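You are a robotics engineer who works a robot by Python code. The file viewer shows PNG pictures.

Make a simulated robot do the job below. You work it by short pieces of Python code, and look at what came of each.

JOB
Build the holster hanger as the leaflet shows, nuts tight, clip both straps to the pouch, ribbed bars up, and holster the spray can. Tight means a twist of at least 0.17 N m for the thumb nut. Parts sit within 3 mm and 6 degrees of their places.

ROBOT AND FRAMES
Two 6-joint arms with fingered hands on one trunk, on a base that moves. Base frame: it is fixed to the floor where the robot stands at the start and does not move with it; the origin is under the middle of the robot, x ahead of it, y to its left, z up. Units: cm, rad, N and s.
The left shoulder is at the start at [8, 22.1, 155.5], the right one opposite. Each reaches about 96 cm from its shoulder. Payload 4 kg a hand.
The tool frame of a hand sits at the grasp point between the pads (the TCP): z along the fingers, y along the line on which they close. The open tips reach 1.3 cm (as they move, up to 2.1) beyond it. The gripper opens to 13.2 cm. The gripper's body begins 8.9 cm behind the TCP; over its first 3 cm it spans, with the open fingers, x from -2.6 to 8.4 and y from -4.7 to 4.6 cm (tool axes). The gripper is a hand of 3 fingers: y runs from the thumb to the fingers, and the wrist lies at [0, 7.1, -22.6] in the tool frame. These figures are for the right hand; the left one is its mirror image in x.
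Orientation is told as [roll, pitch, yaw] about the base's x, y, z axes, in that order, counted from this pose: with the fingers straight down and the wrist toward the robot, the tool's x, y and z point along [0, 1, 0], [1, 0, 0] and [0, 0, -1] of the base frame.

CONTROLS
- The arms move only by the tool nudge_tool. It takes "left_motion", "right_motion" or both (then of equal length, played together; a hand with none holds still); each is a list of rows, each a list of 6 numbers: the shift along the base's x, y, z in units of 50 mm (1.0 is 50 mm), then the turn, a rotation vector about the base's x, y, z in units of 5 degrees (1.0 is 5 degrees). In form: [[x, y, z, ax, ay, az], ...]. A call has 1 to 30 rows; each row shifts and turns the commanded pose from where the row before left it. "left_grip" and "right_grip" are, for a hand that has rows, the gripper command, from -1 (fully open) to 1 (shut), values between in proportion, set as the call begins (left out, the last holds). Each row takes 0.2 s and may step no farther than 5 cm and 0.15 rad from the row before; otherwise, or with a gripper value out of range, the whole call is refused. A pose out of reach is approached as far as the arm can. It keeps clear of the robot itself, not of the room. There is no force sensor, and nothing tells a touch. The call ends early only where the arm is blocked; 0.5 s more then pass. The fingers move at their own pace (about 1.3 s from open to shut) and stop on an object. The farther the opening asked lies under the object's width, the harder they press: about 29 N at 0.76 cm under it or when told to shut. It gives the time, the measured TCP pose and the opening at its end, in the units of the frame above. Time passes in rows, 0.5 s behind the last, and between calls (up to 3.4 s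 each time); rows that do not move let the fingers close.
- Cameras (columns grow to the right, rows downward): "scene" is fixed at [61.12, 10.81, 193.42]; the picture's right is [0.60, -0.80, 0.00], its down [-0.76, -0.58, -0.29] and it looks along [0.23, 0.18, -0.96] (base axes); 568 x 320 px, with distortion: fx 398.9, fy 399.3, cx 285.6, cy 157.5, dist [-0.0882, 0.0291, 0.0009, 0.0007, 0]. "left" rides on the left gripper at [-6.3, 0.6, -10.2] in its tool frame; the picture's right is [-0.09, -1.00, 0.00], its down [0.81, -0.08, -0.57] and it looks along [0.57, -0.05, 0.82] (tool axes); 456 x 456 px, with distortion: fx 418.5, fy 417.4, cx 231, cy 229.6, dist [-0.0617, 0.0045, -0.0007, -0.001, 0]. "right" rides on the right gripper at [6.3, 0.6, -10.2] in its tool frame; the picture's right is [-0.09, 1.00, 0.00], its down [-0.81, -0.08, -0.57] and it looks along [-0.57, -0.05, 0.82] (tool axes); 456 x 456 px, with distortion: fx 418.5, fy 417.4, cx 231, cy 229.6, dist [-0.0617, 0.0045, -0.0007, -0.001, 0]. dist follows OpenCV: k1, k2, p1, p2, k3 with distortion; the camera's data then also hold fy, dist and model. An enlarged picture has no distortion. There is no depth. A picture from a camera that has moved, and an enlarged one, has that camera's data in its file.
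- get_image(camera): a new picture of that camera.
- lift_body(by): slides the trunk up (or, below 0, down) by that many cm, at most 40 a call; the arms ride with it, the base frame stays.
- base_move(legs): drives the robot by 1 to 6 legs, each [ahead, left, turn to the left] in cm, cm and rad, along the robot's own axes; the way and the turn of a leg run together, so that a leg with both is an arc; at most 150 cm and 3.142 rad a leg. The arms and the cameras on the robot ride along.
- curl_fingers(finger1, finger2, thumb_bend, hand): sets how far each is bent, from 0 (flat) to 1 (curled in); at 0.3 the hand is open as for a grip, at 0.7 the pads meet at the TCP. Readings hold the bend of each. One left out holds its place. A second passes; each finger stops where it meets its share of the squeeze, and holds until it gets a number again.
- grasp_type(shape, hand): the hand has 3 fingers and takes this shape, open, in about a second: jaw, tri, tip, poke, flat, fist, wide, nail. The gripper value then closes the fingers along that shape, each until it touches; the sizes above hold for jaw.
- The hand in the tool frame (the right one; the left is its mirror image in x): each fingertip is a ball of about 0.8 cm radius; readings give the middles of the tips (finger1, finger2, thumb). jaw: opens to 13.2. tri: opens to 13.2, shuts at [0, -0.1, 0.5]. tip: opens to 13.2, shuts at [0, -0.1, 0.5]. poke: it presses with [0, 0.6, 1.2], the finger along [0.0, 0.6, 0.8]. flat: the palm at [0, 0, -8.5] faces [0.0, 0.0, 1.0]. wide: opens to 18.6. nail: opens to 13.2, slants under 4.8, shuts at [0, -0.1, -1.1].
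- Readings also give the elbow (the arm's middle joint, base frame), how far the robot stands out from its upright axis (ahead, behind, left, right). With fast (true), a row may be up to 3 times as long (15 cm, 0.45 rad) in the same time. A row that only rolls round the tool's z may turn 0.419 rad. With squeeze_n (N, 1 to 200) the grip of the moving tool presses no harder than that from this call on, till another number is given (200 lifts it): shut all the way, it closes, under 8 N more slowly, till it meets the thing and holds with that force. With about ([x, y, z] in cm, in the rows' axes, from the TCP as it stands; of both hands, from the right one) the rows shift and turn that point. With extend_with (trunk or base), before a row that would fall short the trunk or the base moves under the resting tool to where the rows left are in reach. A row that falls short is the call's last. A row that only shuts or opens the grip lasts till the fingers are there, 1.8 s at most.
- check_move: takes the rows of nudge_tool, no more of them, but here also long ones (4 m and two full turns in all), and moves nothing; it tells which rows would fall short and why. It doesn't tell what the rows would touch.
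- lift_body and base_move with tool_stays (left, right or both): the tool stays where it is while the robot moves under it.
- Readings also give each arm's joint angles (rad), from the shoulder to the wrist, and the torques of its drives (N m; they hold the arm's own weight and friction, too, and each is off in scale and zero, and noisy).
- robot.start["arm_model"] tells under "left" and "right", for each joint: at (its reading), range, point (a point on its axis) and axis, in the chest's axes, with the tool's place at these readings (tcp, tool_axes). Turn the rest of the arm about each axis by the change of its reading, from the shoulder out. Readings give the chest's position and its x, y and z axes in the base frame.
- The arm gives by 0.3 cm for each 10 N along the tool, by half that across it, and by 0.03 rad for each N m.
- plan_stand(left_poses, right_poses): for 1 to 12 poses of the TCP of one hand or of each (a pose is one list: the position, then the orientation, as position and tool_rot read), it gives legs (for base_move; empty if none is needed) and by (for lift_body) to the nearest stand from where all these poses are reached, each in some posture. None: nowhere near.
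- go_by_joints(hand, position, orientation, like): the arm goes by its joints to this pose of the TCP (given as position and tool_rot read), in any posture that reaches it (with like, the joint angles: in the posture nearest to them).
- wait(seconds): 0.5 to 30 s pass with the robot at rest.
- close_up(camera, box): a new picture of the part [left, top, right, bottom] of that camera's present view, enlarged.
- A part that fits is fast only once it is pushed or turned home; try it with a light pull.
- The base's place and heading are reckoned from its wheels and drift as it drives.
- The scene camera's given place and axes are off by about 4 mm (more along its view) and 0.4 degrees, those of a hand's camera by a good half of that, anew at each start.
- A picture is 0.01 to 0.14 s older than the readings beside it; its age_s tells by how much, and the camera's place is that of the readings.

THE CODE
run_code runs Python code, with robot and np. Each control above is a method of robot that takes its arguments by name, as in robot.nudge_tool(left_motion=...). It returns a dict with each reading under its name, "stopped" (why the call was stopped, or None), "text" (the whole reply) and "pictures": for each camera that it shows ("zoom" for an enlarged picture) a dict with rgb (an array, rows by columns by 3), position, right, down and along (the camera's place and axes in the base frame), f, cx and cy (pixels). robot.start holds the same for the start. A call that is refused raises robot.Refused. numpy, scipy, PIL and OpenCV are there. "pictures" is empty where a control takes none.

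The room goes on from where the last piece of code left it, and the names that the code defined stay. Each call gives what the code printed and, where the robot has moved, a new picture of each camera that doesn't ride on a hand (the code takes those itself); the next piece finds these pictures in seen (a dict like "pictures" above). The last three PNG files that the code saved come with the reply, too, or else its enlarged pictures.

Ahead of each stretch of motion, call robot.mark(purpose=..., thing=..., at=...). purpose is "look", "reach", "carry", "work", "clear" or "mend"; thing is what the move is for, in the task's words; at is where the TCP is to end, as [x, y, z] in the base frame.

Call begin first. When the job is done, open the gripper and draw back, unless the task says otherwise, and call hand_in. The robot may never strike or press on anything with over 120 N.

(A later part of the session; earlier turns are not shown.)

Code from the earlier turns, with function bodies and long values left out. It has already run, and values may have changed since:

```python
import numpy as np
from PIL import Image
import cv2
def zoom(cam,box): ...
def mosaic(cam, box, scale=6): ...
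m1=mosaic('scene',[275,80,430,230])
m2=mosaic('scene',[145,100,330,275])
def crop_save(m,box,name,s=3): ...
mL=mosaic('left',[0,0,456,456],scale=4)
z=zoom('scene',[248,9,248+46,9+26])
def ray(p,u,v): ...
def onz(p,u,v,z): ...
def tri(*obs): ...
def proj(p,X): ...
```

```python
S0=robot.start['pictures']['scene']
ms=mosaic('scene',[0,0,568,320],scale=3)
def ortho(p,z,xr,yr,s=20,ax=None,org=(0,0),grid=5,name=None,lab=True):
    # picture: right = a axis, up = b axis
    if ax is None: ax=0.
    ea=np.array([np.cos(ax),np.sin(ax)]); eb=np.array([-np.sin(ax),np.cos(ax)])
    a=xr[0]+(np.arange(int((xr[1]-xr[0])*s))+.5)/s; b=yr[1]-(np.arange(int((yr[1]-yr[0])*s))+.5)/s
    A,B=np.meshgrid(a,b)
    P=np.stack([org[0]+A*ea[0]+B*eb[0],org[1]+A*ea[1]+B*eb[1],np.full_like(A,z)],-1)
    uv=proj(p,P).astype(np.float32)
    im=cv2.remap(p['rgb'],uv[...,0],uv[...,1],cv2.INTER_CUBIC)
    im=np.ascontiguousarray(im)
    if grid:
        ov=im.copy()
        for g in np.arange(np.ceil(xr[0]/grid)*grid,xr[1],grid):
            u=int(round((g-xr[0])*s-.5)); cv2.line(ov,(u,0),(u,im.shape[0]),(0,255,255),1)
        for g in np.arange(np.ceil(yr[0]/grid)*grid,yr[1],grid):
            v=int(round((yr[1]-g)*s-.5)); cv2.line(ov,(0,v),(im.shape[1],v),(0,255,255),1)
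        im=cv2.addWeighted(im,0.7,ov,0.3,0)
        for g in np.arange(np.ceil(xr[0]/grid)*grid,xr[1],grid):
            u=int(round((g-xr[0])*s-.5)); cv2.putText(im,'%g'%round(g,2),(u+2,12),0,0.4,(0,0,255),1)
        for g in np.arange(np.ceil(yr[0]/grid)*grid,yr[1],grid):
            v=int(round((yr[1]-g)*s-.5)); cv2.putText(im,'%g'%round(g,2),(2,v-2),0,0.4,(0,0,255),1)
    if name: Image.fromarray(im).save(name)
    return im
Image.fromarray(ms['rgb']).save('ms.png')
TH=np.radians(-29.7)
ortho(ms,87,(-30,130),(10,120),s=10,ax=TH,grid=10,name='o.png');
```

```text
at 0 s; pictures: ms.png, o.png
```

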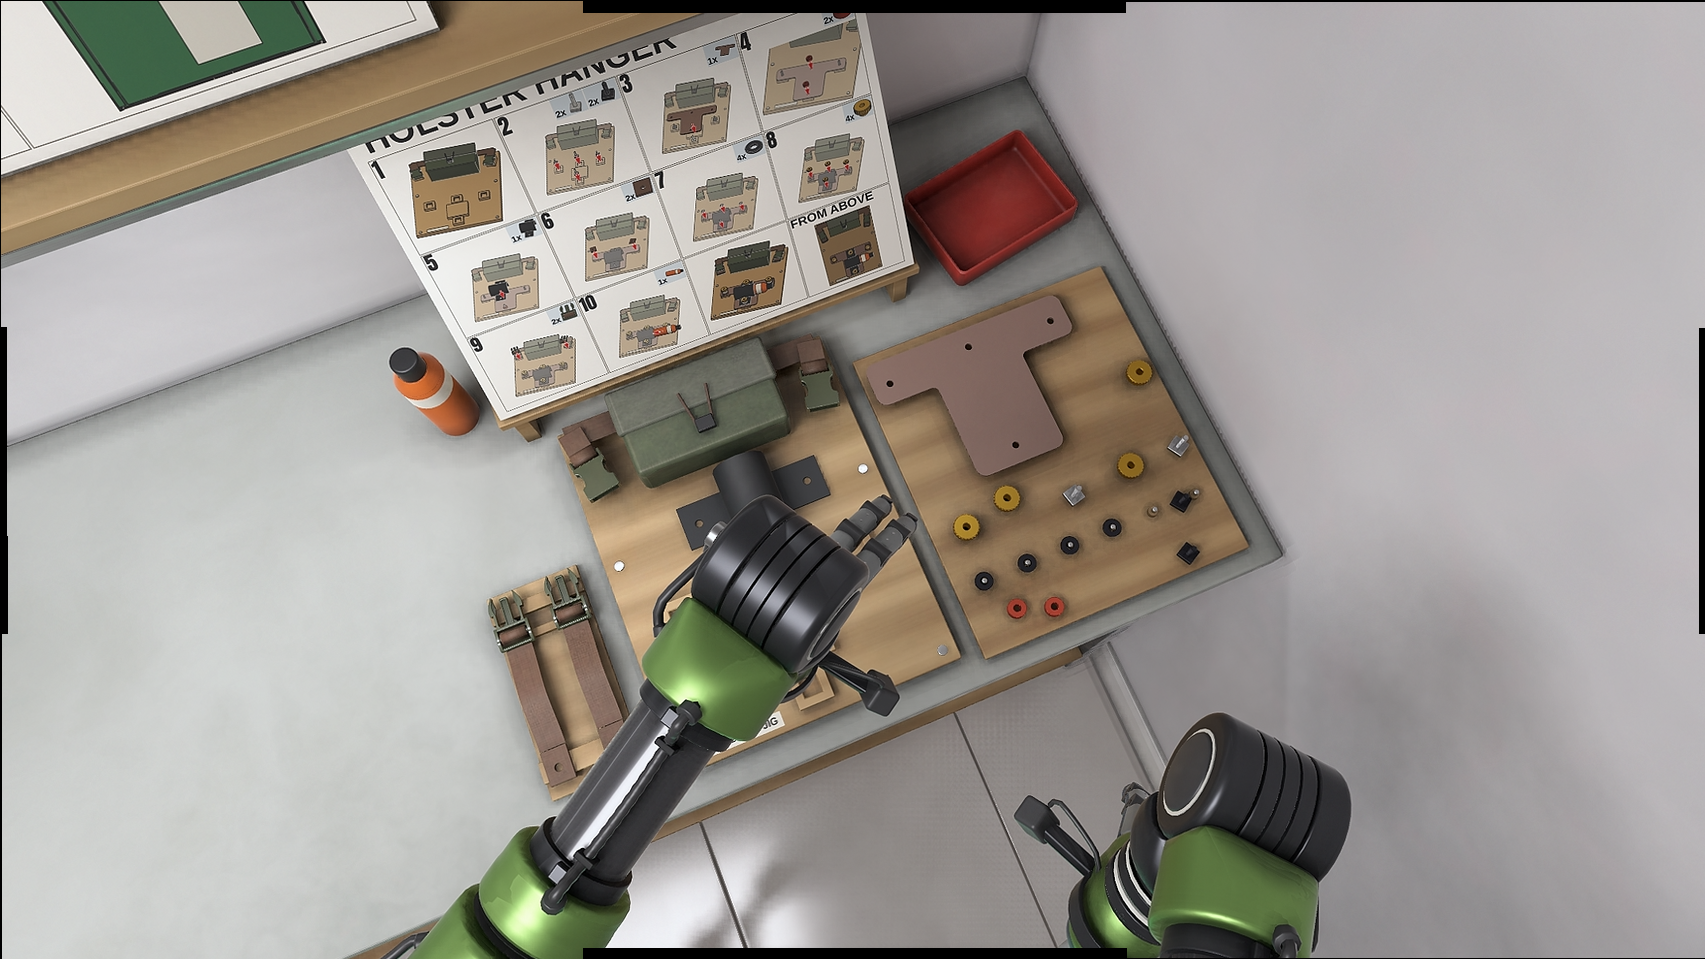

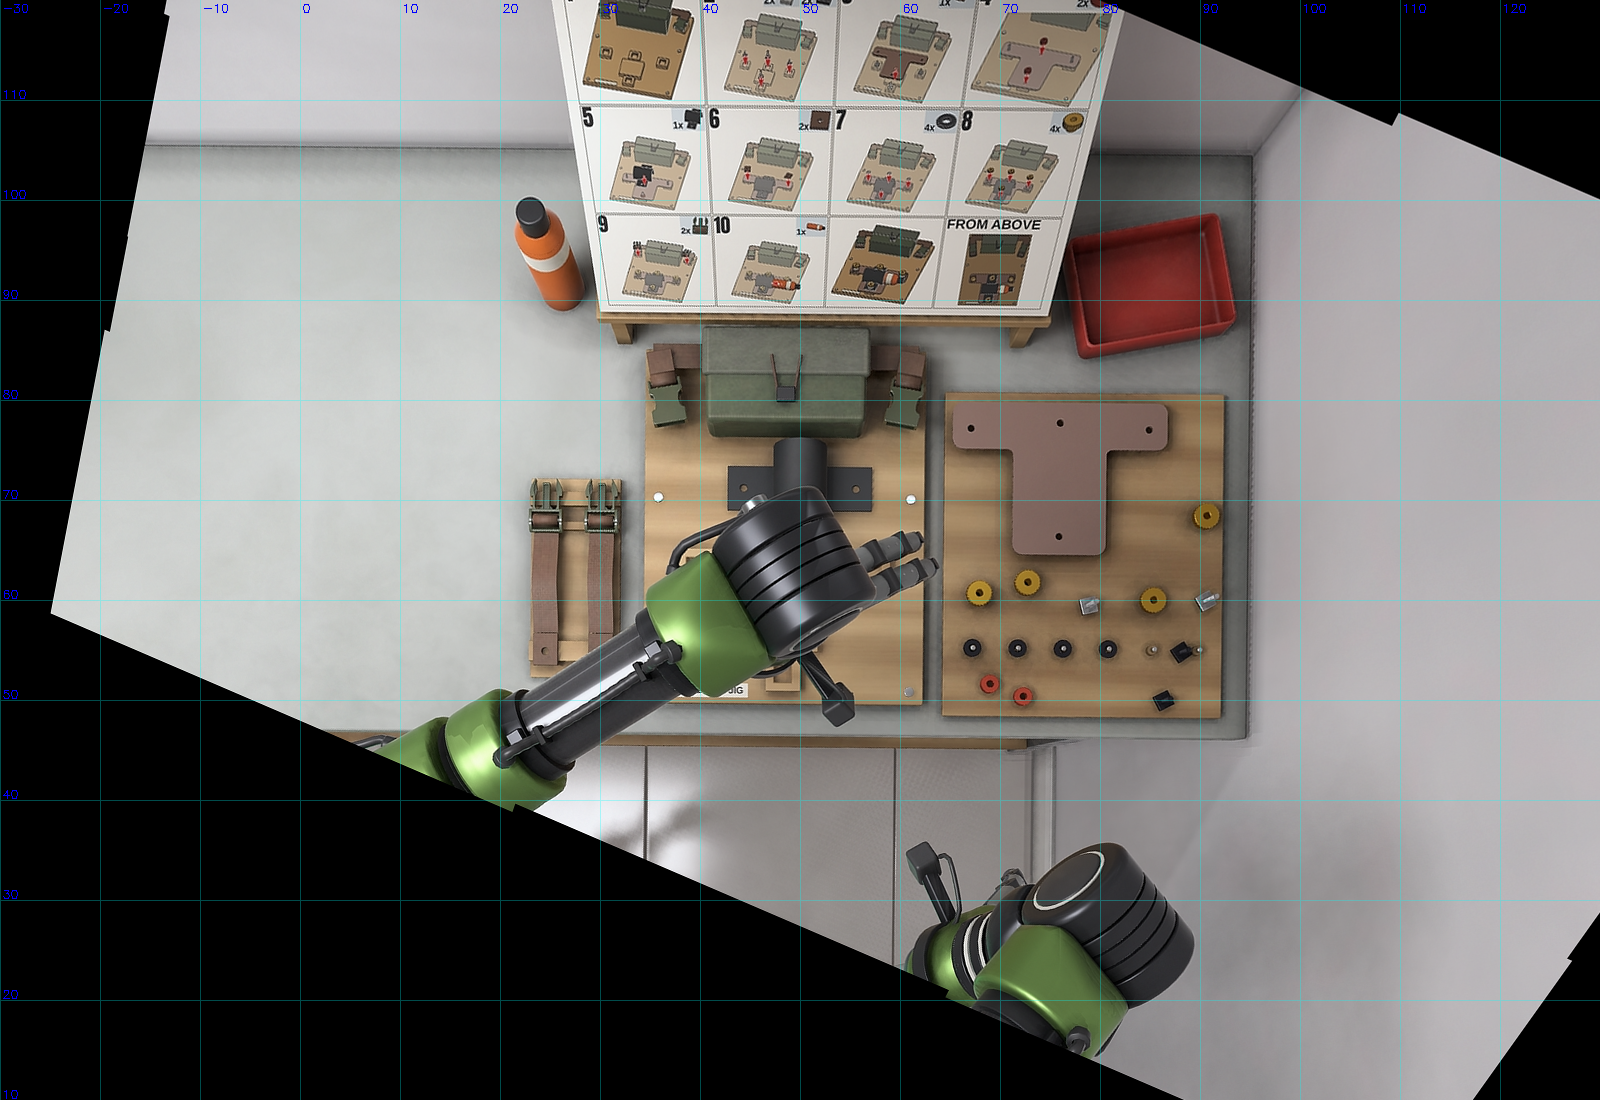

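```python
import time
from scipy.spatial.transform import Rotation as Rot
from scipy.optimize import least_squares
AM=robot.start['arm_model']
R0=np.array([[0,1,0],[1,0,0],[0,0,-1]],float).T
def rotm(rpy): return Rot.from_euler('xyz',rpy).as_matrix()@R0
def rpy_of(Rm): return Rot.from_matrix(Rm@R0.T).as_euler('xyz')
def rodr(ax,t):
    K=np.array([[0,-ax[2],ax[1]],[ax[2],0,-ax[0]],[-ax[1],ax[0],0]])
    return np.eye(3)+np.sin(t)*K+(1-np.cos(t))*K@K
IDX=[0,1,3,4,5,6]
_M={h:dict(at=np.array(AM[h]['at']),ax=np.array([np.array(a)/(np.linalg.norm(a) or 1) for a in AM[h]['axis']]),pt=np.array(AM[h]['point']),tcp=np.array(AM[h]['tcp']),R=Rot.from_matrix(np.array(AM[h]['tool_axes']).T).as_matrix(),rng=np.array(AM[h]['range'])) for h in AM}
def fk(h,q,full=False):
    M=_M[h]; Rm=np.eye(3); t=np.zeros(3); P=[];A=[]
    for i in IDX:
        p=Rm@M['pt'][i]+t; a=Rm@M['ax'][i]; P.append(p);A.append(a)
        Q=rodr(a,q[i]-M['at'][i]); Rm=Q@Rm; t=Q@(t-p)+p
    if full: return Rm@M['tcp']+t,Rm@M['R'],np.array(P),np.array(A)
    return Rm@M['tcp']+t,Rm@M['R']
def ik(h,p,Rm,q0,it=40,lim=True):
    q=np.array(q0,float); rng=_M[h]['rng']
    for k in range(it):
        x,Rx,P,A=fk(h,q,True)
        e=np.r_[p-x,20*Rot.from_matrix(Rm@Rx.T).as_rotvec()]
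        if np.linalg.norm(e)<0.01: break
        J=np.r_[np.cross(A,x-P).T,20*A.T]
        dq=J.T@np.linalg.solve(J@J.T+0.05*np.eye(6),e)
        dq*=min(1,0.4/np.abs(dq).max())
        q[IDX]+=dq
        if lim: q=np.clip(q,rng[:,0],rng[:,1])
    return q,np.linalg.norm(e)
# yaw range for a vertical tool vs distance and drop, right arm
def Rz(t): return rodr(np.array([0,0,1.]),t)
for drop in (68.5,65,58,50):
  for d in (25,30,35,40,44,48,52,56,60,65):
    p=np.array([7.4+d,-22.17,-drop]); out=''
    for sg in (-1,1):
        q=np.array([0,0.7,0,0.8,0,-1.5,0]); res=[]
        q,e=ik('right',p,Rz(sg*np.pi/2)@R0,q,100)
        if e>0.05: out+='   none'; continue
        lims=[]
        for dr in (-1,1):
            qq=q.copy(); y=sg*90
            while abs(y-sg*90)<400:
                q2,e=ik('right',p,Rz(np.radians(y+dr*4))@R0,qq,15)
                if e>0.05: break
                qq=q2;y+=dr*4
            lims.append(y)
        out+='   %s'%lims
    print(drop,d,out)
```

```text
68.5 25    [-174, -46]   [46, 174]
68.5 30    [-174, -42]   [42, 174]
68.5 35    [-174, -38]   [38, 174]
68.5 40    [-174, -26]   [26, 174]
68.5 44    [-174, 174]   [-174, 174]
68.5 48    [-174, 174]   [-174, 174]
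68.5 52    [-174, -66]   [66, 174]
68.5 56    none   none
68.5 60    none   none
68.5 65    none   none
65 25    [-174, -58]   [58, 174]
65 30    [-174, -58]   [58, 174]
65 35    [-174, -54]   [54, 174]
65 40    [-174, -50]   [50, 174]
65 44    [-174, -42]   [42, 174]
65 48    [-174, 174]   [-174, 174]
65 52    [-174, -30]   [30, 174]
65 56    [-174, -78]   [78, 174]
65 60    none   none
65 65    none   none
58 25    [-174, -78]   [78, 174]
58 30    [-174, -78]   [78, 174]
58 35    [-174, -74]   [74, 174]
58 40    [-174, -70]   [70, 174]
58 44    [-174, -66]   [66, 174]
58 48    [-174, -62]   [62, 174]
58 52    [-174, -50]   [50, 174]
58 56    [-174, -18]   [18, 174]
58 60    [-174, -70]   [70, 174]
58 65    none   none
50 25    none   none
50 30    none   none
50 35    [-170, -90]   [90, 170]
50 40    [-170, -90]   [90, 170]
50 44    [-170, -86]   [86, 170]
50 48    [-170, -82]   [82, 170]
50 52    [-170, -78]   [78, 170]
50 56    [-170, -70]   [70, 170]
50 60    [-170, -46]   [46, 170]
50 65    [-170, -82]   [82, 170]
at 0 s; pictures: none, as the robot has not moved
```

```python
cur=np.array(robot.start['right_position'])
for d in (40,43,46,49,52):
    tgt=np.array([8.1+d,-22.1,87.2])
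    rows=[list((tgt-cur)/5)+[0,0,0]]+[[0,0,0,0,0,17/5]]*10+[[0,0,0,0,0,-34/5]]*10
    r=robot.check_move(right_motion=rows); print(d,r['text'])
print(r.keys())
```

```text
40 right hand would fall short: row 1, 2, 3, 4, 5, 6, 7, 8, 9, 10, 11, 12, 13, 14, 15, 16, 17, 18, 19, 20, 21 (row 1: joint 3 at its end (1 is at the shoulder); short by 33.0 cm and 0.0 rad; another posture of the arm reaches the last pose; with extend_with the robot looks for a place from which the rows are in reach)
right fingertips at the last pose, as now bent (base frame): [[40.7, -24.7, 86.9], [40.3, -22.3, 86.9], [55.2, -20.9, 87.0]]
43 right hand would fall short: row 1, 2, 3, 4, 5, 6, 7, 8, 9, 10, 11, 12, 13, 14, 15, 16, 17, 18, 19, 20, 21 (row 1: joint 3 at its end (1 is at the shoulder); short by 30.9 cm and 0.0 rad; another posture of the arm reaches the last pose; with extend_with the robot looks for a place from which the rows are in reach)
right fingertips at the last pose, as now bent (base frame): [[43.7, -24.7, 86.9], [43.3, -22.3, 86.9], [58.2, -20.9, 87.0]]
46 right hand would fall short: row 1, 2, 3, 4, 5, 6, 7, 8, 9, 10, 11, 12, 13, 14, 15, 16, 17, 18, 19, 20, 21 (row 1: joint 3 at its end (1 is at the shoulder); short by 29.5 cm and 0.0 rad; another posture of the arm reaches the last pose; with extend_with the robot looks for a place from which the rows are in reach)
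right fingertips at the last pose, as now bent (base frame): [[46.7, -24.7, 86.9], [46.3, -22.3, 86.9], [61.2, -20.9, 87.0]]
49 right hand would fall short: row 1, 2, 3, 4, 5, 6, 7, 8, 9, 10, 11, 12, 13, 14, 15 (row 1: joint 3 at its end (1 is at the shoulder); short by 28.3 cm and 0.0 rad; another posture of the arm reaches the last pose; with extend_with the robot looks for a place from which the rows are in reach)
right fingertips at the last pose, as now bent (base frame): [[49.7, -24.7, 86.9], [49.3, -22.3, 86.9], [64.2, -20.9, 87.0]]
52 right hand would fall short: row 1, 2, 3, 4, 15, 16, 17, 18, 19 (row 1: joint 3 at its end (1 is at the shoulder); short by 22.7 cm and 0.0 rad; another posture of the arm reaches the last pose; with extend_with the robot looks for a place from which the rows are in reach)
right fingertips at the last pose, as now bent (base frame): [[52.7, -24.7, 86.9], [52.3, -22.3, 86.9], [67.2, -20.9, 87.0]]
dict_keys(['stopped', 'text', 'right hand would fall short', 'right fingertips at the last pose, as now bent (base frame)', 'pictures'])
at 0 s; pictures: scene
```

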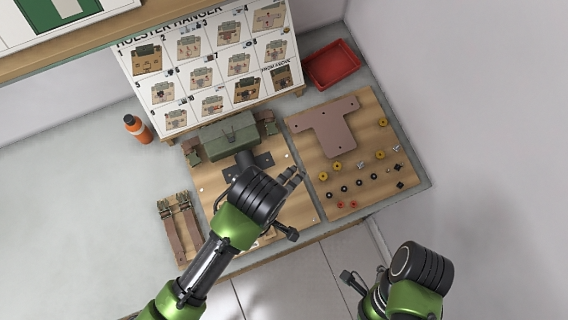

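```python
for d in (40,43,46,49,52):
    tgt=np.array([8.1+d,-22.1,87.2])
    rows=[[-2,0,0,0,0,90/5],list((tgt-cur+[10,0,0])/5)+[0,0,0],[0,0,0,0,0,80/5]]+[[0,0,0,0,0,-20/5]]*17
    r=robot.check_move(right_motion=rows); print(d,r['text'])
```

```text
40 right hand would fall short: row 1, 2, 3, 4, 5, 6, 7, 8, 9, 10, 11, 12, 13, 14, 15, 16, 17, 18, 19, 20 (row 1: joint 3 at its end (1 is at the shoulder); short by 9.6 cm and 1.484 rad; another posture of the arm reaches the last pose; with extend_with the robot looks for a place from which the rows are in reach)
right fingertips at the last pose, as now bent (base frame): [[40.7, -24.7, 86.9], [40.3, -22.3, 86.9], [55.2, -20.9, 87.0]]
43 right hand would fall short: row 1, 2, 3, 4, 5, 6, 7, 8, 9, 10, 11, 12, 13, 14, 15, 16, 17, 18, 19, 20 (row 1: joint 3 at its end (1 is at the shoulder); short by 9.6 cm and 1.484 rad; another posture of the arm reaches the last pose; with extend_with the robot looks for a place from which the rows are in reach)
right fingertips at the last pose, as now bent (base frame): [[43.7, -24.7, 86.9], [43.3, -22.3, 86.9], [58.2, -20.9, 87.0]]
46 right hand would fall short: row 1, 2, 3, 4, 5, 6, 7, 8, 9, 10, 11, 12, 13, 14, 15, 16, 17, 18, 19, 20 (row 1: joint 3 at its end (1 is at the shoulder); short by 9.6 cm and 1.484 rad; another posture of the arm reaches the last pose; with extend_with the robot looks for a place from which the rows are in reach)
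right fingertips at the last pose, as now bent (base frame): [[46.7, -24.7, 86.9], [46.3, -22.3, 86.9], [61.2, -20.9, 87.0]]
49 right hand would fall short: row 1, 2, 3, 4, 5, 6, 7, 8, 9, 10 (row 1: joint 3 at its end (1 is at the shoulder); short by 9.6 cm and 1.484 rad; another posture of the arm reaches the last pose; with extend_with the robot looks for a place from which the rows are in reach)
right fingertips at the last pose, as now bent (base frame): [[49.7, -24.7, 86.9], [49.3, -22.3, 86.9], [64.2, -20.9, 87.0]]
52 right hand would fall short: row 1, 2, 3, 4, 5, 6, 7, 8, 9, 10, 11, 12, 13, 14, 15, 16 (row 1: joint 3 at its end (1 is at the shoulder); short by 9.6 cm and 1.484 rad; another posture of the arm reaches the last pose; with extend_with the robot looks for a place from which the rows are in reach)
right fingertips at the last pose, as now bent (base frame): [[52.7, -24.7, 86.9], [52.3, -22.3, 86.9], [67.2, -20.9, 87.0]]
at 0 s; pictures: scene
```

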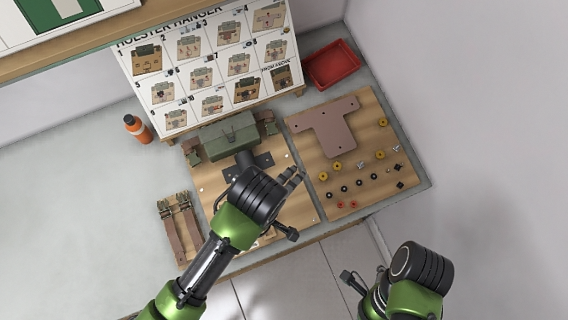

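```python
def roll_margin(h,d,drop):
    sy=-22.17 if h=='right' else 22.0
    p=np.array([7.4+d,sy,-drop]); q=np.array([0,0.7,0,0.8,0,-1.5,0])
    q,e=ik(h,p,R0,q,200,lim=False)
    return q,e
for drop in (69,68.3,67.5,66.5):
    print(drop,[ (d,)+tuple(np.round(roll_margin('right',d,drop)[0][[3,5]],2)) if roll_margin('right',d,drop)[1]<0.05 else (d,None) for d in range(40,52)])
```

```text
69 [(40, np.float64(1.03), np.float64(-2.03)), (41, np.float64(0.98), np.float64(-2.01)), (42, np.float64(0.92), np.float64(-1.99)), (43, np.float64(0.86), np.float64(-1.97)), (44, np.float64(0.8), np.float64(-1.95)), (45, np.float64(0.72), np.float64(-1.92)), (46, np.float64(0.63), np.float64(-1.88)), (47, np.float64(0.51), np.float64(-1.83)), (48, np.float64(0.28), np.float64(-1.71)), (49, None), (50, None), (51, None)]
68.3 [(40, np.float64(1.06), np.float64(-2.06)), (41, np.float64(1.01), np.float64(-2.04)), (42, np.float64(0.96), np.float64(-2.02)), (43, np.float64(0.9), np.float64(-2.0)), (44, np.float64(0.84), np.float64(-1.98)), (45, np.float64(0.77), np.float64(-1.95)), (46, np.float64(0.69), np.float64(-1.92)), (47, np.float64(0.59), np.float64(-1.87)), (48, np.float64(0.44), np.float64(-1.81)), (49, None), (50, None), (51, None)]
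67.5 [(40, np.float64(1.1), np.float64(-2.08)), (41, np.float64(1.05), np.float64(-2.07)), (42, np.float64(1.0), np.float64(-2.05)), (43, np.float64(0.95), np.float64(-2.03)), (44, np.float64(0.89), np.float64(-2.01)), (45, np.float64(0.82), np.float64(-1.99)), (46, np.float64(0.74), np.float64(-1.96)), (47, np.float64(0.66), np.float64(-1.92)), (48, np.float64(0.55), np.float64(-1.87)), (49, np.float64(0.37), np.float64(-1.79)), (50, None), (51, None)]
66.5 [(40, np.float64(1.14), np.float64(-2.12)), (41, np.float64(1.1), np.float64(-2.1)), (42, np.float64(1.05), np.float64(-2.09)), (43, np.float64(1.0), np.float64(-2.07)), (44, np.float64(0.94), np.float64(-2.05)), (45, np.float64(0.88), np.float64(-2.03)), (46, np.float64(0.81), np.float64(-2.0)), (47, np.float64(0.73), np.float64(-1.97)), (48, np.float64(0.64), np.float64(-1.93)), (49, np.float64(0.52), np.float64(-1.87)), (50, np.float64(0.28), np.float64(-1.76)), (51, None)]
at 0 s; pictures: none, as the robot has not moved
```

```python
TH=np.radians(-30.2)
ortho(mL,88.2,(30,66),(48,86),s=30,ax=TH,grid=2,name='o.png');
ortho(m1,87.2,(62,98),(46,84),s=30,ax=TH,grid=2,name='o2.png');
```

```text
at 0 s; pictures: o.png, o2.png
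```

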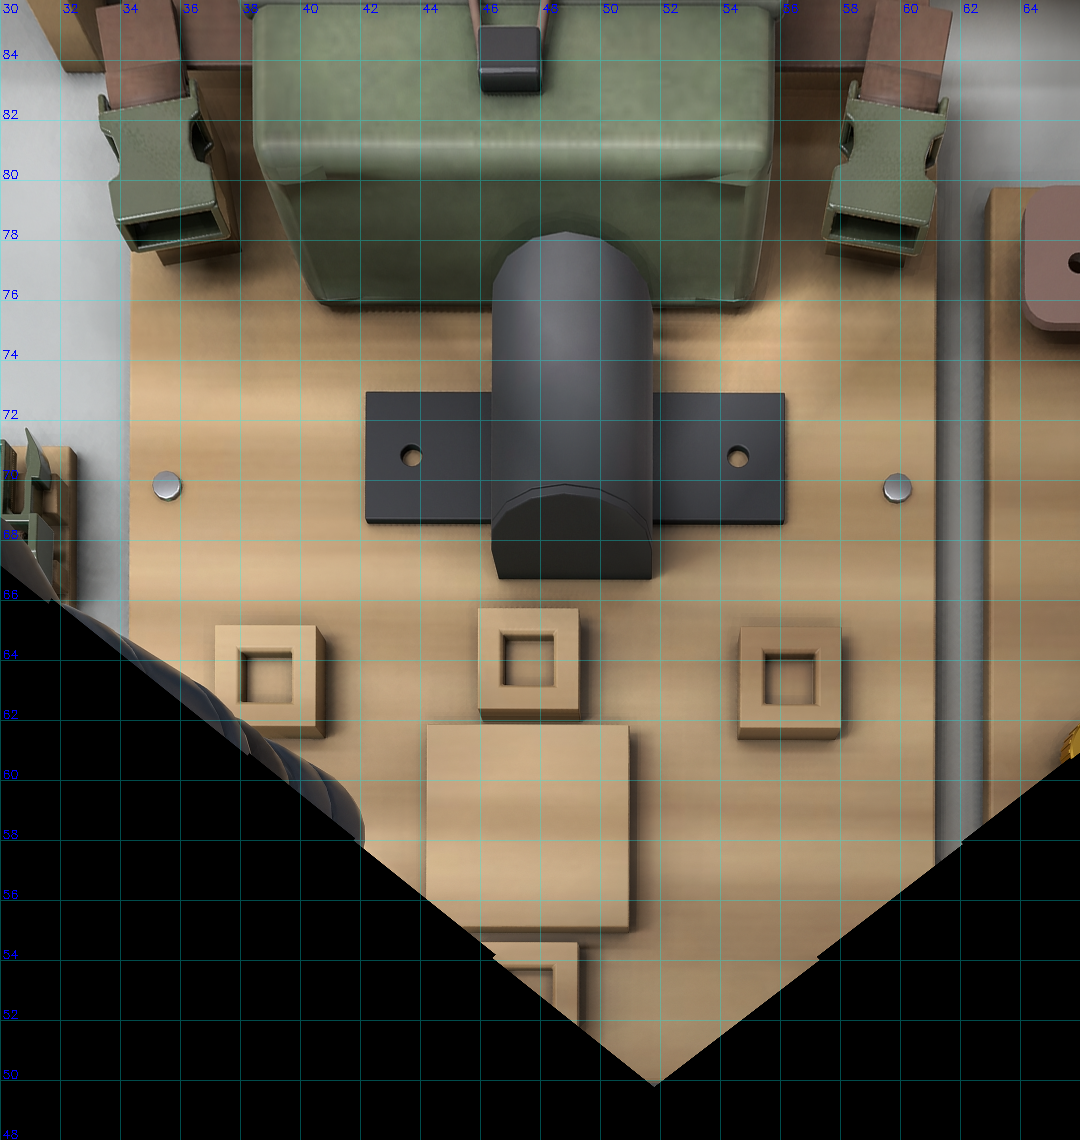

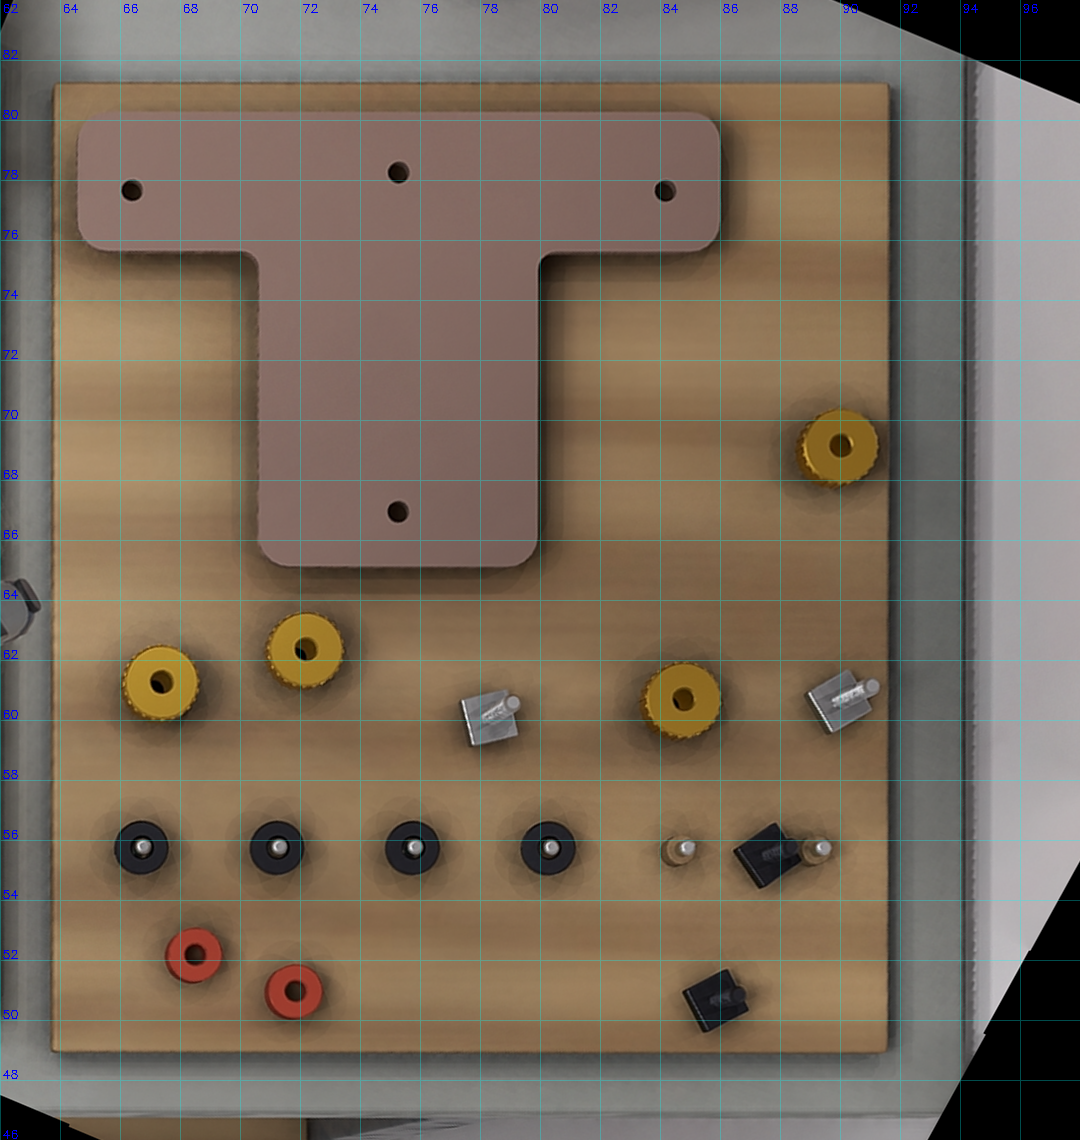

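```python
NEST=dict(L=(38.8,63.5),C=(47.6,64.1),R=(56.3,63.5),F=(47.6,52.8))
def sh(x):
    a,b,h=x; f=np.array([np.cos(h),np.sin(h)]); l=np.array([-f[1],f[0]])
    return np.array([a,b])+7.95*f+22.1*l, np.array([a,b])+7.95*f-22.1*l
def res(x):
    l,r=sh(x); return np.array([np.linalg.norm(l-NEST['L']),np.linalg.norm(l-NEST['F']),np.linalg.norm(r-NEST['C']),np.linalg.norm(r-NEST['R'])])-46.2
s=least_squares(lambda x:np.r_[res(x),0.03*(x[0]-36)],[32,14,1.4]); print(s.x,res(s.x),sh(s.x),np.degrees(s.x[2]))
STAND=s.x
def B(a,b,z): return Rz(TH)@np.array([a,b,z],float)      # bench -> base
def toB(p): return (Rz(-TH)@np.asarray(p,float).T).T
def Rphi(phi,tx=0,ty=0):
    # vertical tool, wrist towards bench direction phi (deg); tx, ty: extra turns about the tool's own x, y (deg)
    return Rz(np.radians(phi)+TH)@R0@rodr(np.array([1.,0,0]),np.radians(tx))@rodr(np.array([0,1.,0]),np.radians(ty))
ST=dict(robot.start)
def upd(r):
    for k,v in r.items():
        if k not in('pictures','text'): ST[k]=v
    return r
def pose(h): return np.array(ST[h+'_position'],float),rotm(ST[h+'_tool_rot'])
def chest(): return np.array(ST['chest position'],float),np.array(ST['chest axes'],float).T
print(ST['chest axes'])
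# ready poses in the final stand, expressed for the present stand
hd=STAND[2]+TH; pc=B(STAND[0],STAND[1],0)
x0,y0,h0=ST['robot x, y, heading']
def pre(p,Rm):
    Q=Rz(h0-hd); return Q@(p-pc)+[x0,y0,0],Q@Rm
pR,RR=pre(B(76,52,101),Rphi(180))
pL,RL=pre(B(18,56,104),Rphi(-82,0,-18))
cp,cR=chest()
for h,p,Rm,q0 in (('right',pR,RR,[0,.5,0,1.2,-1,-1.2,2]),('left',pL,RL,[0,.5,0,1.2,0.5,-1,-2])):
    for sg in (1,-1):
        q0=np.array(q0)*[1,1,1,1,sg,1,1]
        for s7 in (1,-1):
            q,e=ik(h,cR.T@(p-cp),cR.T@Rm,q0*[1,1,1,1,1,1,s7],200)
            if e<0.05: print(h,p,rpy_of(Rm),q)
print(toB(Rphi(-82,0,-18)@np.array([0.57,-0.05,0.82])),toB(Rphi(-82,0,18)@np.array([0.57,-0.05,0.82])))
```

```text
[26.936 15.948  1.306] [-0.048  0.06   0.149 -0.146] (array([ 7.69 , 29.409]), array([50.346, 17.832])) 74.81539189071256
[[1.0, 0.0, -0.004], [0.0, 1.0, -0.0005], [0.004, 0.0005, 1.0]]
right [ 47.49  -38.338 101.   ] [0.    0.    1.828] [ 0.245  0.026  0.     1.817 -0.602 -1.478 -2.129]
right [ 47.49  -38.338 101.   ] [0.    0.    1.828] [ 0.245  0.026  0.     1.817 -0.602 -1.478 -2.129]
left [ 36.615  18.773 104.   ] [-0.314  0.    -2.745] [-0.467 -0.261  0.     2.155 -0.698 -1.577 -2.513]
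left [ 36.615  18.773 104.   ] [-0.314  0.    -2.745] [-0.467 -0.261  0.     2.155 -0.698 -1.577 -2.513]
[ 0.279  0.09  -0.956] [ 0.781  0.16  -0.604]
at 0 s; pictures: none, as the robot has not moved
```

```python
s=least_squares(lambda x:np.r_[res(x),10*(x[0]-30.5)],[32,14,1.4]); print(s.x,res(s.x),sh(s.x),np.degrees(s.x[2]))
STAND=s.x
hd=STAND[2]+TH; pc=B(STAND[0],STAND[1],0)
pR,RR=pre(B(76,52,102),Rphi(180))
pL,RL=pre(B(20,57,104),Rphi(-88,0,20))
Q={}
for h,p,Rm,q0 in (('right',pR,RR,[0,.5,0,1.2,-1,-1.2,-2]),('left',pL,RL,[0,.5,0,1.2,-0.5,-1,-2])):
    q,e=ik(h,cR.T@(p-cp),cR.T@Rm,q0,200); Q[h]=q
    print(h,p,rpy_of(Rm),q,e)
def interp(p0,Ra,p1,Rb,n,rv=None):
    if rv is None: rv=Rot.from_matrix(Rb@Ra.T).as_rotvec()
    return [(p0+(p1-p0)*t,Rot.from_rotvec(rv*t).as_matrix()@Ra) for t in np.arange(1,n+1)/n]
p0,Ra=pose('left'); q=np.array(ST['left_joint angles'])
for p,Rm in interp(p0,Ra,pL,RL,12):
    q,e=ik('left',cR.T@(p-cp),cR.T@Rm,q); print(q,round(e,2))
```

```text
[30.497 14.362  1.375] [ 0.499 -0.588  0.439 -0.492] (array([10.364, 26.457]), array([53.721, 17.865])) 78.7907207923886
right [ 45.615 -37.733 102.   ] [0.    0.    1.758] [ 0.236 -0.009  0.     1.886 -0.626 -1.55  -2.087] 0.00023803742819012975
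left [ 40.081  18.217 104.   ] [ 0.349  0.    -2.919] [ 0.091 -0.381  0.     2.238  0.197 -1.114 -2.9  ] 0.00014137873430629304
[-0.008  0.549  0.     1.315 -0.111 -2.007 -0.252] 0.32
[-0.017  0.445  0.     1.467 -0.208 -1.995 -0.501] 0.0
[-0.023  0.345  0.     1.6   -0.284 -1.94  -0.741] 0.0
[-0.025  0.249  0.     1.717 -0.332 -1.859 -0.97 ] 0.0
[-0.024  0.157  0.     1.82  -0.354 -1.76  -1.189] 0.0
[-0.018  0.067  0.     1.911 -0.349 -1.648 -1.404] 0.0
[-0.008 -0.018  0.     1.989 -0.317 -1.531 -1.62 ] 0.0
[ 0.007 -0.1    0.     2.056 -0.261 -1.414 -1.843] 0.0
[ 0.026 -0.177  0.     2.113 -0.178 -1.306 -2.081] 0.0
[ 0.047 -0.25   0.     2.162 -0.071 -1.214 -2.337] 0.0
[ 0.069 -0.317  0.     2.203  0.057 -1.148 -2.612] 0.0
[ 0.091 -0.381  0.     2.238  0.197 -1.114 -2.9  ] 0.0
at 0 s; pictures: none, as the robot has not moved
```

```python
CMD={h:pose(h) for h in('left','right')}
LOG=[]
def path(p0,Ra,wps,v=4.0,w=0.14,blend=None,n=None,ease=True):
    """wps: list of (p,R) or (p,R,v) ; returns list of poses, corners rounded"""
    P=[np.array(p0,float)];Rs=[Ra];T=[0.]
    for wp in wps:
        p=P[-1] if wp[0] is None else np.array(wp[0],float); Rm=Rs[-1] if wp[1] is None else wp[1]
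        vv=wp[2] if len(wp)>2 else v
        ang=np.linalg.norm(Rot.from_matrix(Rm@Rs[-1].T).as_rotvec())
        T.append(T[-1]+max(np.linalg.norm(p-P[-1])/vv,ang/w,1e-3)); P.append(p);Rs.append(Rm)
    P=np.array(P);T=np.array(T)
    def at(t):
        t=min(max(t,0),T[-1]); i=min(np.searchsorted(T,t,side='right')-1,len(T)-2); u=(t-T[i])/(T[i+1]-T[i])
        return P[i]+(P[i+1]-P[i])*u, Rot.from_rotvec(Rot.from_matrix(Rs[i+1]@Rs[i].T).as_rotvec()*u).as_matrix()@Rs[i]
    bl=(1.5 if T[-1]>3 else 0.) if blend is None else blend
    N=int(np.ceil(T[-1]+bl-1e-6)) if n is None else n
    N=max(N,1); out=[]
    for k in range(1,N+1):
        t=k/N*(T[-1]+bl)
        ss=[at(t-d) for d in np.linspace(0,bl,7)] if bl>0 else [at(t)]
        out.append((np.mean([s_[0] for s_ in ss],0),Rot.from_matrix(np.array([s_[1] for s_ in ss])).mean().as_matrix()))
    out[-1]=(P[-1],Rs[-1])
    return out
def rows_of(start,poses):
    rows=[];p,Rm=start
    for p2,R2 in poses:
        rows.append([float(x) for x in np.r_[(p2-p)/5,np.degrees(Rot.from_matrix(R2@Rm.T).as_rotvec())/5]]); p,Rm=p2,R2
    return rows
def status(h):
    p,Rm=pose(h); e=p-CMD[h][0]; er=Rot.from_matrix(Rm@CMD[h][1].T).as_rotvec()
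    y=toB(Rm[:,1])
    print(h,'tcpB',toB(p),'phi %.1f'%np.degrees(np.arctan2(y[1],y[0])),'errB',toB(e),'rot',toB(er),'open',ST[h+'_opening'],'chest z',ST['chest position'][2],'t',ST['time_s'])
def play(ps,grip=None,quiet=False,**kw):
    """ps: dict hand->list of poses"""
    n=max(len(v) for v in ps.values())
    ps={h:v+[v[-1]]*(n-len(v)) for h,v in ps.items()}
    k=0
    while k<n:
        m=min(30,n-k) if n-k<=30 or n-k>45 else (n-k+1)//2
        args={h+'_motion':rows_of(CMD[h],v[k:k+m]) for h,v in ps.items()}
        if grip and k==0:
            for h,g in grip.items(): args[h+'_grip']=float(g)
        r=upd(robot.nudge_tool(**args,**kw)); LOG.append(r['text'])
        for h,v in ps.items(): CMD[h]=v[k+m-1]
        if r['stopped']:
            print('STOPPED',r['text'])
            for h in ps: CMD[h]=pose(h)
            raise RuntimeError('stopped')
        k+=m
    if not quiet:
        for h in ps: status(h)
    return r
def go(h,wps,grip=None,v=4.0,w=0.14,blend=None,n=None,quiet=False,**kw):
    return play({h:path(*CMD[h],wps,v=v,w=w,blend=blend,n=n)},None if grip is None else {h:grip},quiet=quiet,**kw)
def sim(h,ps,dz=0,show=False):
    cp,cR=chest(); cp=cp+[0,0,dz]; q=np.array(ST[h+'_joint angles'],float); worst=0; mm=9; jump=0
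    rng=_M[h]['rng'][IDX]
    for p,Rm in ps:
        q2,e=ik(h,cR.T@(p-cp),cR.T@Rm,q); jump=max(jump,np.abs(q2-q).max()); q=q2; worst=max(worst,e)
        mg=np.minimum(q[IDX]-rng[:,0],rng[:,1]-q[IDX]); mg[2]-=0.2; mm=min(mm,mg.min())
        if show: print(toB(p),q,round(e,2))
    print('sim',h,'rows',len(ps),'worst %.2f margin %.2f jump %.2f'%(worst,mm,jump),'q',q)
    return worst<0.05
pL,RL=pre(B(20,53,104),Rphi(-76,0,20))
robot.mark(purpose='reach',thing='screws (hands in, before the drive to the bench)',at=[float(x) for x in pR])
r=upd(robot.go_by_joints(hand='right',position=[float(x) for x in pR],orientation=[float(x) for x in rpy_of(RR)],like=[float(x) for x in Q['right']])); print(r['text'])
CMD['right']=(pR,RR)
ps=path(*CMD['left'],[(pL,RL)]); sim('left',ps)
print(robot.check_move(left_motion=rows_of(CMD['left'],ps))['text'])
```

```text
time_s: 4.2
left_position: [72.88, 22.21, 109.1]
left_tool_rot: [-0.002, -0.497, -0.001]
left_opening: 13.2
left_shape: jaw
left_bend: [0.3, 0.3, 0.3]
left_fingertips: [[-1.27, 7.45, 0.54], [1.21, 7.38, 0.5], [0.01, -7.43, 0.4]]
left_joint angles: [0.0, 0.653, 0.0, 1.164, 0.0, -2.014, 0.0]
left_joint torques: [-0.37, 22.41, -3.12, 8.41, 0.31, -0.03, 0.04]
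left_elbow: [33.64, 22.09, 127.81]
right_position: [45.76, -37.76, 102.01]
right_tool_rot: [-0.001, -0.002, 1.758]
right_opening: 13.19
right_shape: jaw
right_bend: [0.3, 0.3, 0.3]
right_fingertips: [[1.17, 7.36, 0.51], [-1.21, 7.42, 0.51], [-0.03, -7.46, 0.37]]
right_joint angles: [0.237, -0.016, 0.0, 1.897, -0.623, -1.552, -2.087]
right_joint torques: [-1.97, 9.13, 0.33, 9.61, -0.37, 0.33, 0.47]
right_elbow: [10.79, -22.97, 117.7]
trunk travel left (down, up): [-80.7, 3.3]
robot x, y, heading: [0.15, -0.05, -0.008]
stands out: [80.7, 29.0, 29.2, 46.3]
chest position: [0.28, -0.08, 155.36]
chest axes: [[1.0, 0.0, -0.0027], [0.0, 1.0, 0.0002], [0.0027, -0.0002, 1.0]]
sim left rows 21 worst 0.53 margin 0.00 jump 0.15 q [-0.022 -0.52   0.     2.324 -0.053 -1.04  -2.55 ]
left hand would fall short: row 2, 3 (row 2: joint 5 at its end (1 is at the shoulder); short by 1.8 cm and 0.122 rad; another posture of the arm reaches the last pose; with extend_with the robot looks for a place from which the rows are in reach)
left fingertips at the last pose, as now bent (base frame): [[28.8, 15.0, 103.3], [29.7, 12.9, 104.2], [42.8, 20.2, 103.8]]
at 4 s; pictures: scene
```

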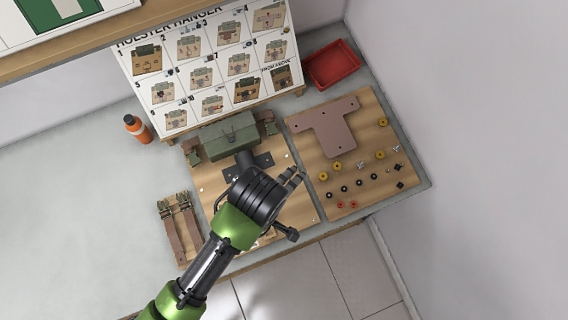

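```python
p0,Ra=CMD['left']
mid=interp(p0,Ra,pL,RL,4)[0]
Rmid=Rot.from_rotvec([0,-0.2,0]).as_matrix()@mid[1]
ps=path(p0,Ra,[(mid[0],Rmid),(pL,RL)]); sim('left',ps)
ck=robot.check_move(left_motion=rows_of(CMD['left'],ps)); print(ck['text'])
if 'fall short' not in ck['text'] or 'no row' in ck['text']:
    robot.mark(purpose='reach',thing='screws (hands in, before the drive to the bench)',at=[float(x) for x in pL])
    play({'left':ps})
```

```text
sim left rows 21 worst 0.00 margin 0.01 jump 0.14 q [-0.022 -0.52   0.     2.324 -0.053 -1.04  -2.55 ]
every row is in reach
left fingertips at the last pose, as now bent (base frame): [[28.8, 15.1, 103.3], [29.7, 13.0, 104.1], [42.8, 20.3, 103.8]]
left tcpB [ 22.466  33.046 104.18 ] phi -125.1 errB [ 0.01  -0.238  0.18 ] rot [-0.003 -0.001 -0.   ] open 13.2 chest z 155.43 t 9.4
at 9 s; pictures: scene
```

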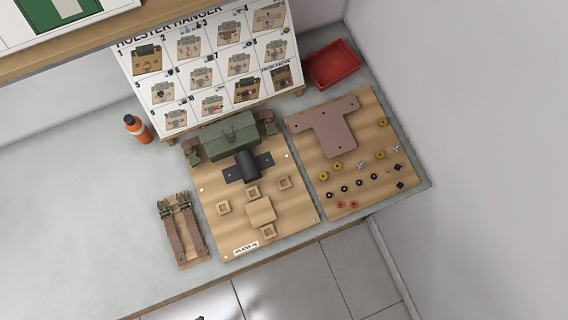

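```python
REF=mosaic('scene',[115,30,435,280]); 
ortho(REF,87.7,(20,64),(46,90),s=30,ax=TH,grid=2,name='o.png');
L=robot.get_image(camera='left')['pictures']['left']; R=robot.get_image(camera='right')['pictures']['right']
Image.fromarray(cv2.resize(np.hstack([L['rgb'],R['rgb']]),None,fx=1.6,fy=1.6,interpolation=cv2.INTER_CUBIC)).save('LR.png')
print(ST['stands out'],ST['robot x, y, heading'])
```

```text
[50.3, 29.0, 29.5, 46.3] [0.15, -0.05, -0.008]
at 9 s; pictures: o.png, LR.png
```

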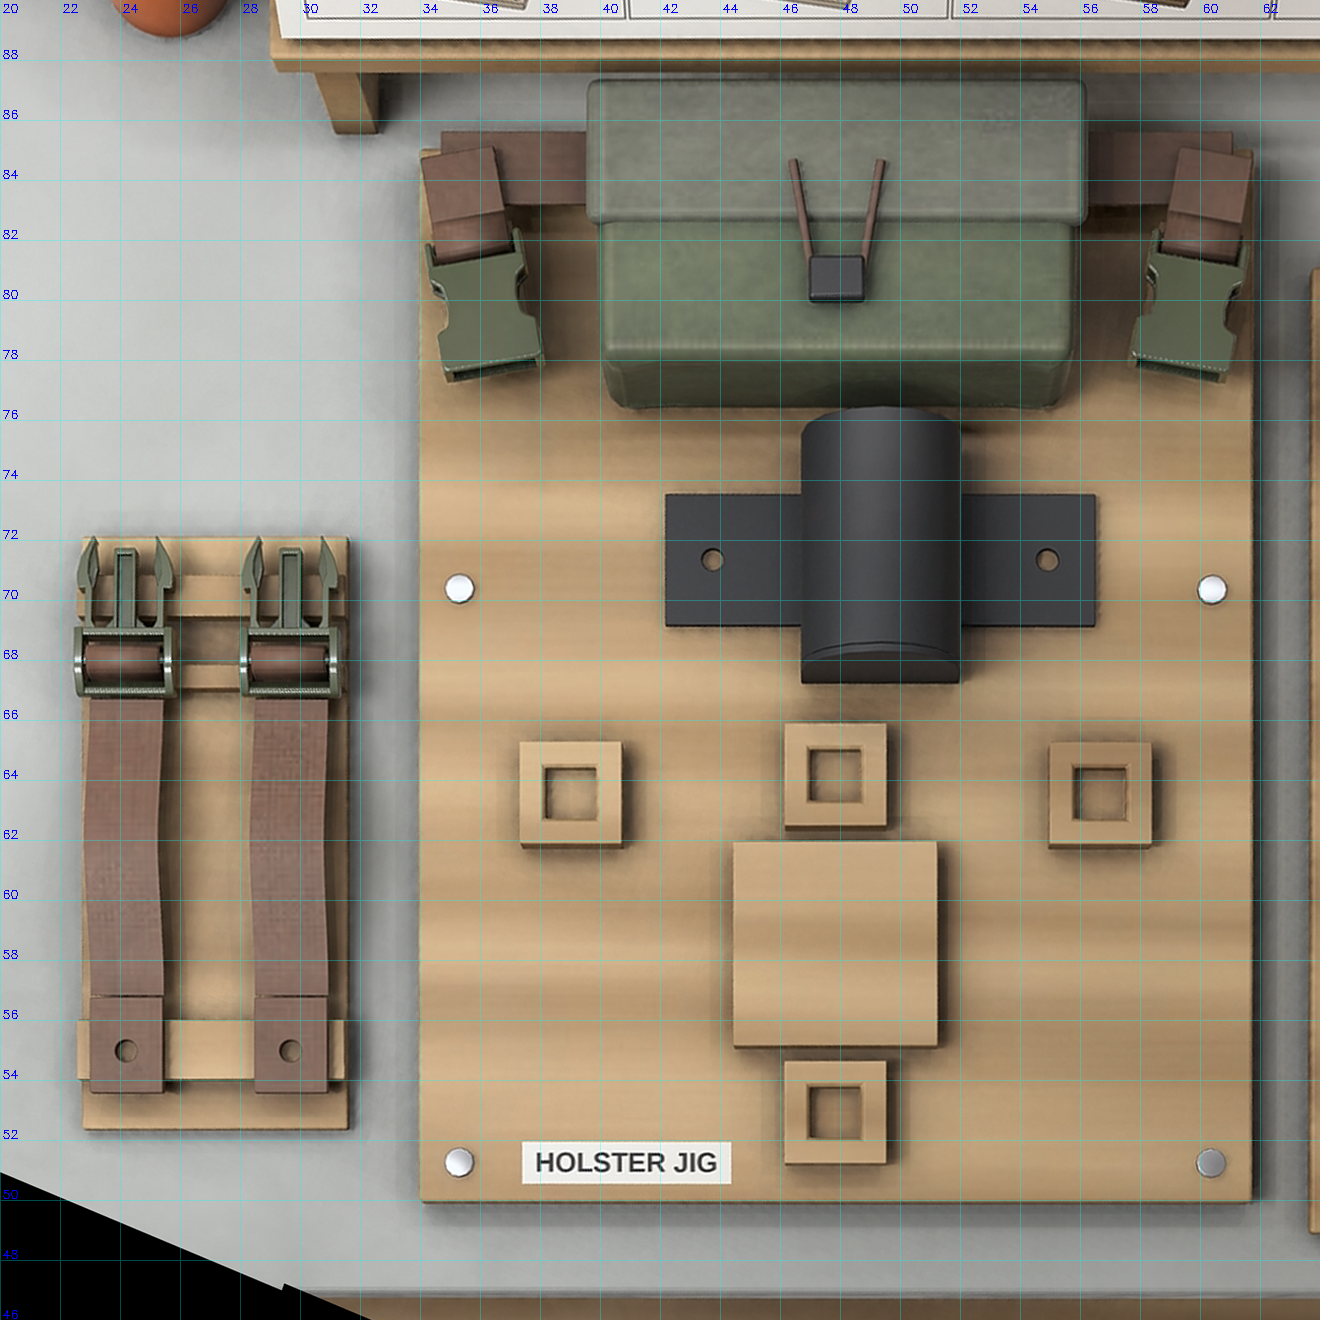

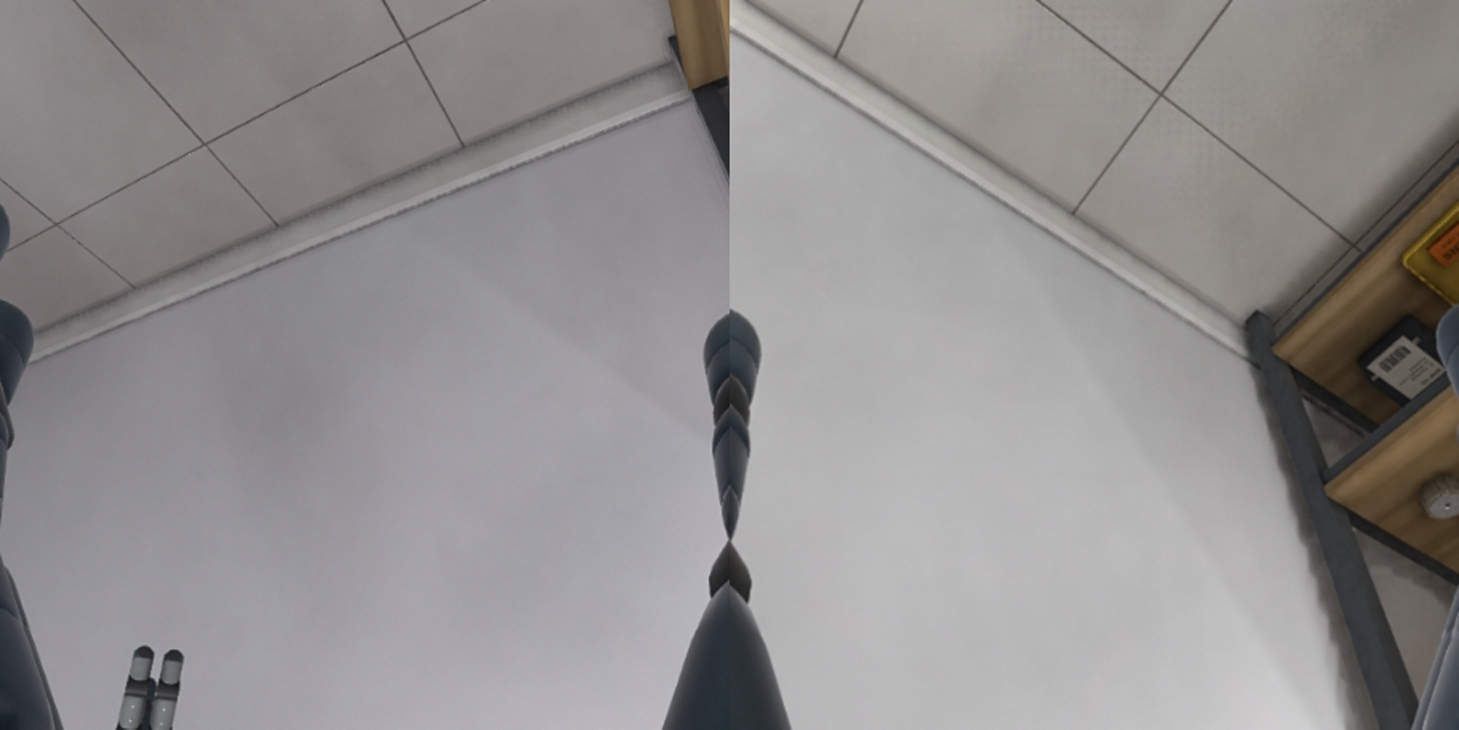

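```python
x0,y0,h0=ST['robot x, y, heading']
d=(Rz(-h0)@(pc-[x0,y0,0]))[:2]; th=hd-h0
vv=(th/2)/np.sin(th/2)*(Rz(-th/2)[:2,:2]@d); print(d,th,vv)
robot.mark(purpose='reach',thing='screws',at=[float(x) for x in B(76,52,102)])
r=upd(robot.base_move(legs=[[float(vv[0]),float(vv[1]),float(th)]])); print(r['text'])
for h in CMD: CMD[h]=pose(h); status(h)
x,y,hh=ST['robot x, y, heading']; print(toB([x,y,0]),np.degrees(hh-TH))
L=robot.get_image(camera='left')['pictures']['left']; R=robot.get_image(camera='right')['pictures']['right']
Image.fromarray(cv2.resize(np.hstack([L['rgb'],R['rgb']]),None,fx=1.6,fy=1.6,interpolation=cv2.INTER_CUBIC)).save('LR.png')
```

```text
[33.455 -2.61 ] 0.856068063744449 [ 30.269 -16.769]
time_s: 12.6
left_position: [43.36, 36.4, 104.04]
left_tool_rot: [0.349, -0.001, -1.824]
left_opening: 13.2
left_shape: jaw
left_bend: [0.3, 0.3, 0.3]
left_fingertips: [[-1.27, 7.45, 0.54], [1.21, 7.38, 0.5], [0.01, -7.43, 0.4]]
left_joint angles: [-0.04, -0.539, 0.0, 2.34, -0.068, -1.037, -2.527]
left_joint torques: [-0.98, 0.11, -2.58, 9.4, 0.25, 0.6, -0.01]
left_elbow: [11.21, 5.64, 121.12]
right_position: [92.06, 9.15, 101.88]
right_tool_rot: [-0.001, -0.002, 2.642]
right_opening: 13.19
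right_shape: jaw
right_bend: [0.3, 0.3, 0.3]
right_fingertips: [[1.17, 7.36, 0.51], [-1.21, 7.42, 0.51], [-0.03, -7.46, 0.37]]
right_joint angles: [0.236, -0.009, 0.0, 1.888, -0.625, -1.552, -2.087]
right_joint torques: [-1.12, 9.5, 0.21, 9.27, -0.23, 0.29, 0.36]
right_elbow: [58.77, -8.32, 117.84]
trunk travel left (down, up): [-80.6, 3.4]
robot x, y, heading: [33.86, -2.7, 0.887]
stands out: [50.4, 29.0, 29.4, 46.4]
chest position: [34.32, -2.2, 155.34]
chest axes: [[0.6333, 0.7739, -0.0019], [-0.7739, 0.6333, 0.0005], [0.0016, 0.0011, 1.0]]
left tcpB [ 19.165  53.271 104.04 ] phi -74.3 errB [0. 0. 0.] rot [0. 0. 0.] open 13.2 chest z 155.34 t 12.6
right tcpB [ 74.963  54.216 101.88 ] phi -178.4 errB [0. 0. 0.] rot [0. 0. 0.] open 13.19 chest z 155.34 t 12.6
[30.622 14.699  0.   ] 81.02135642810403
at 13 s; pictures: scene, LR.png
```

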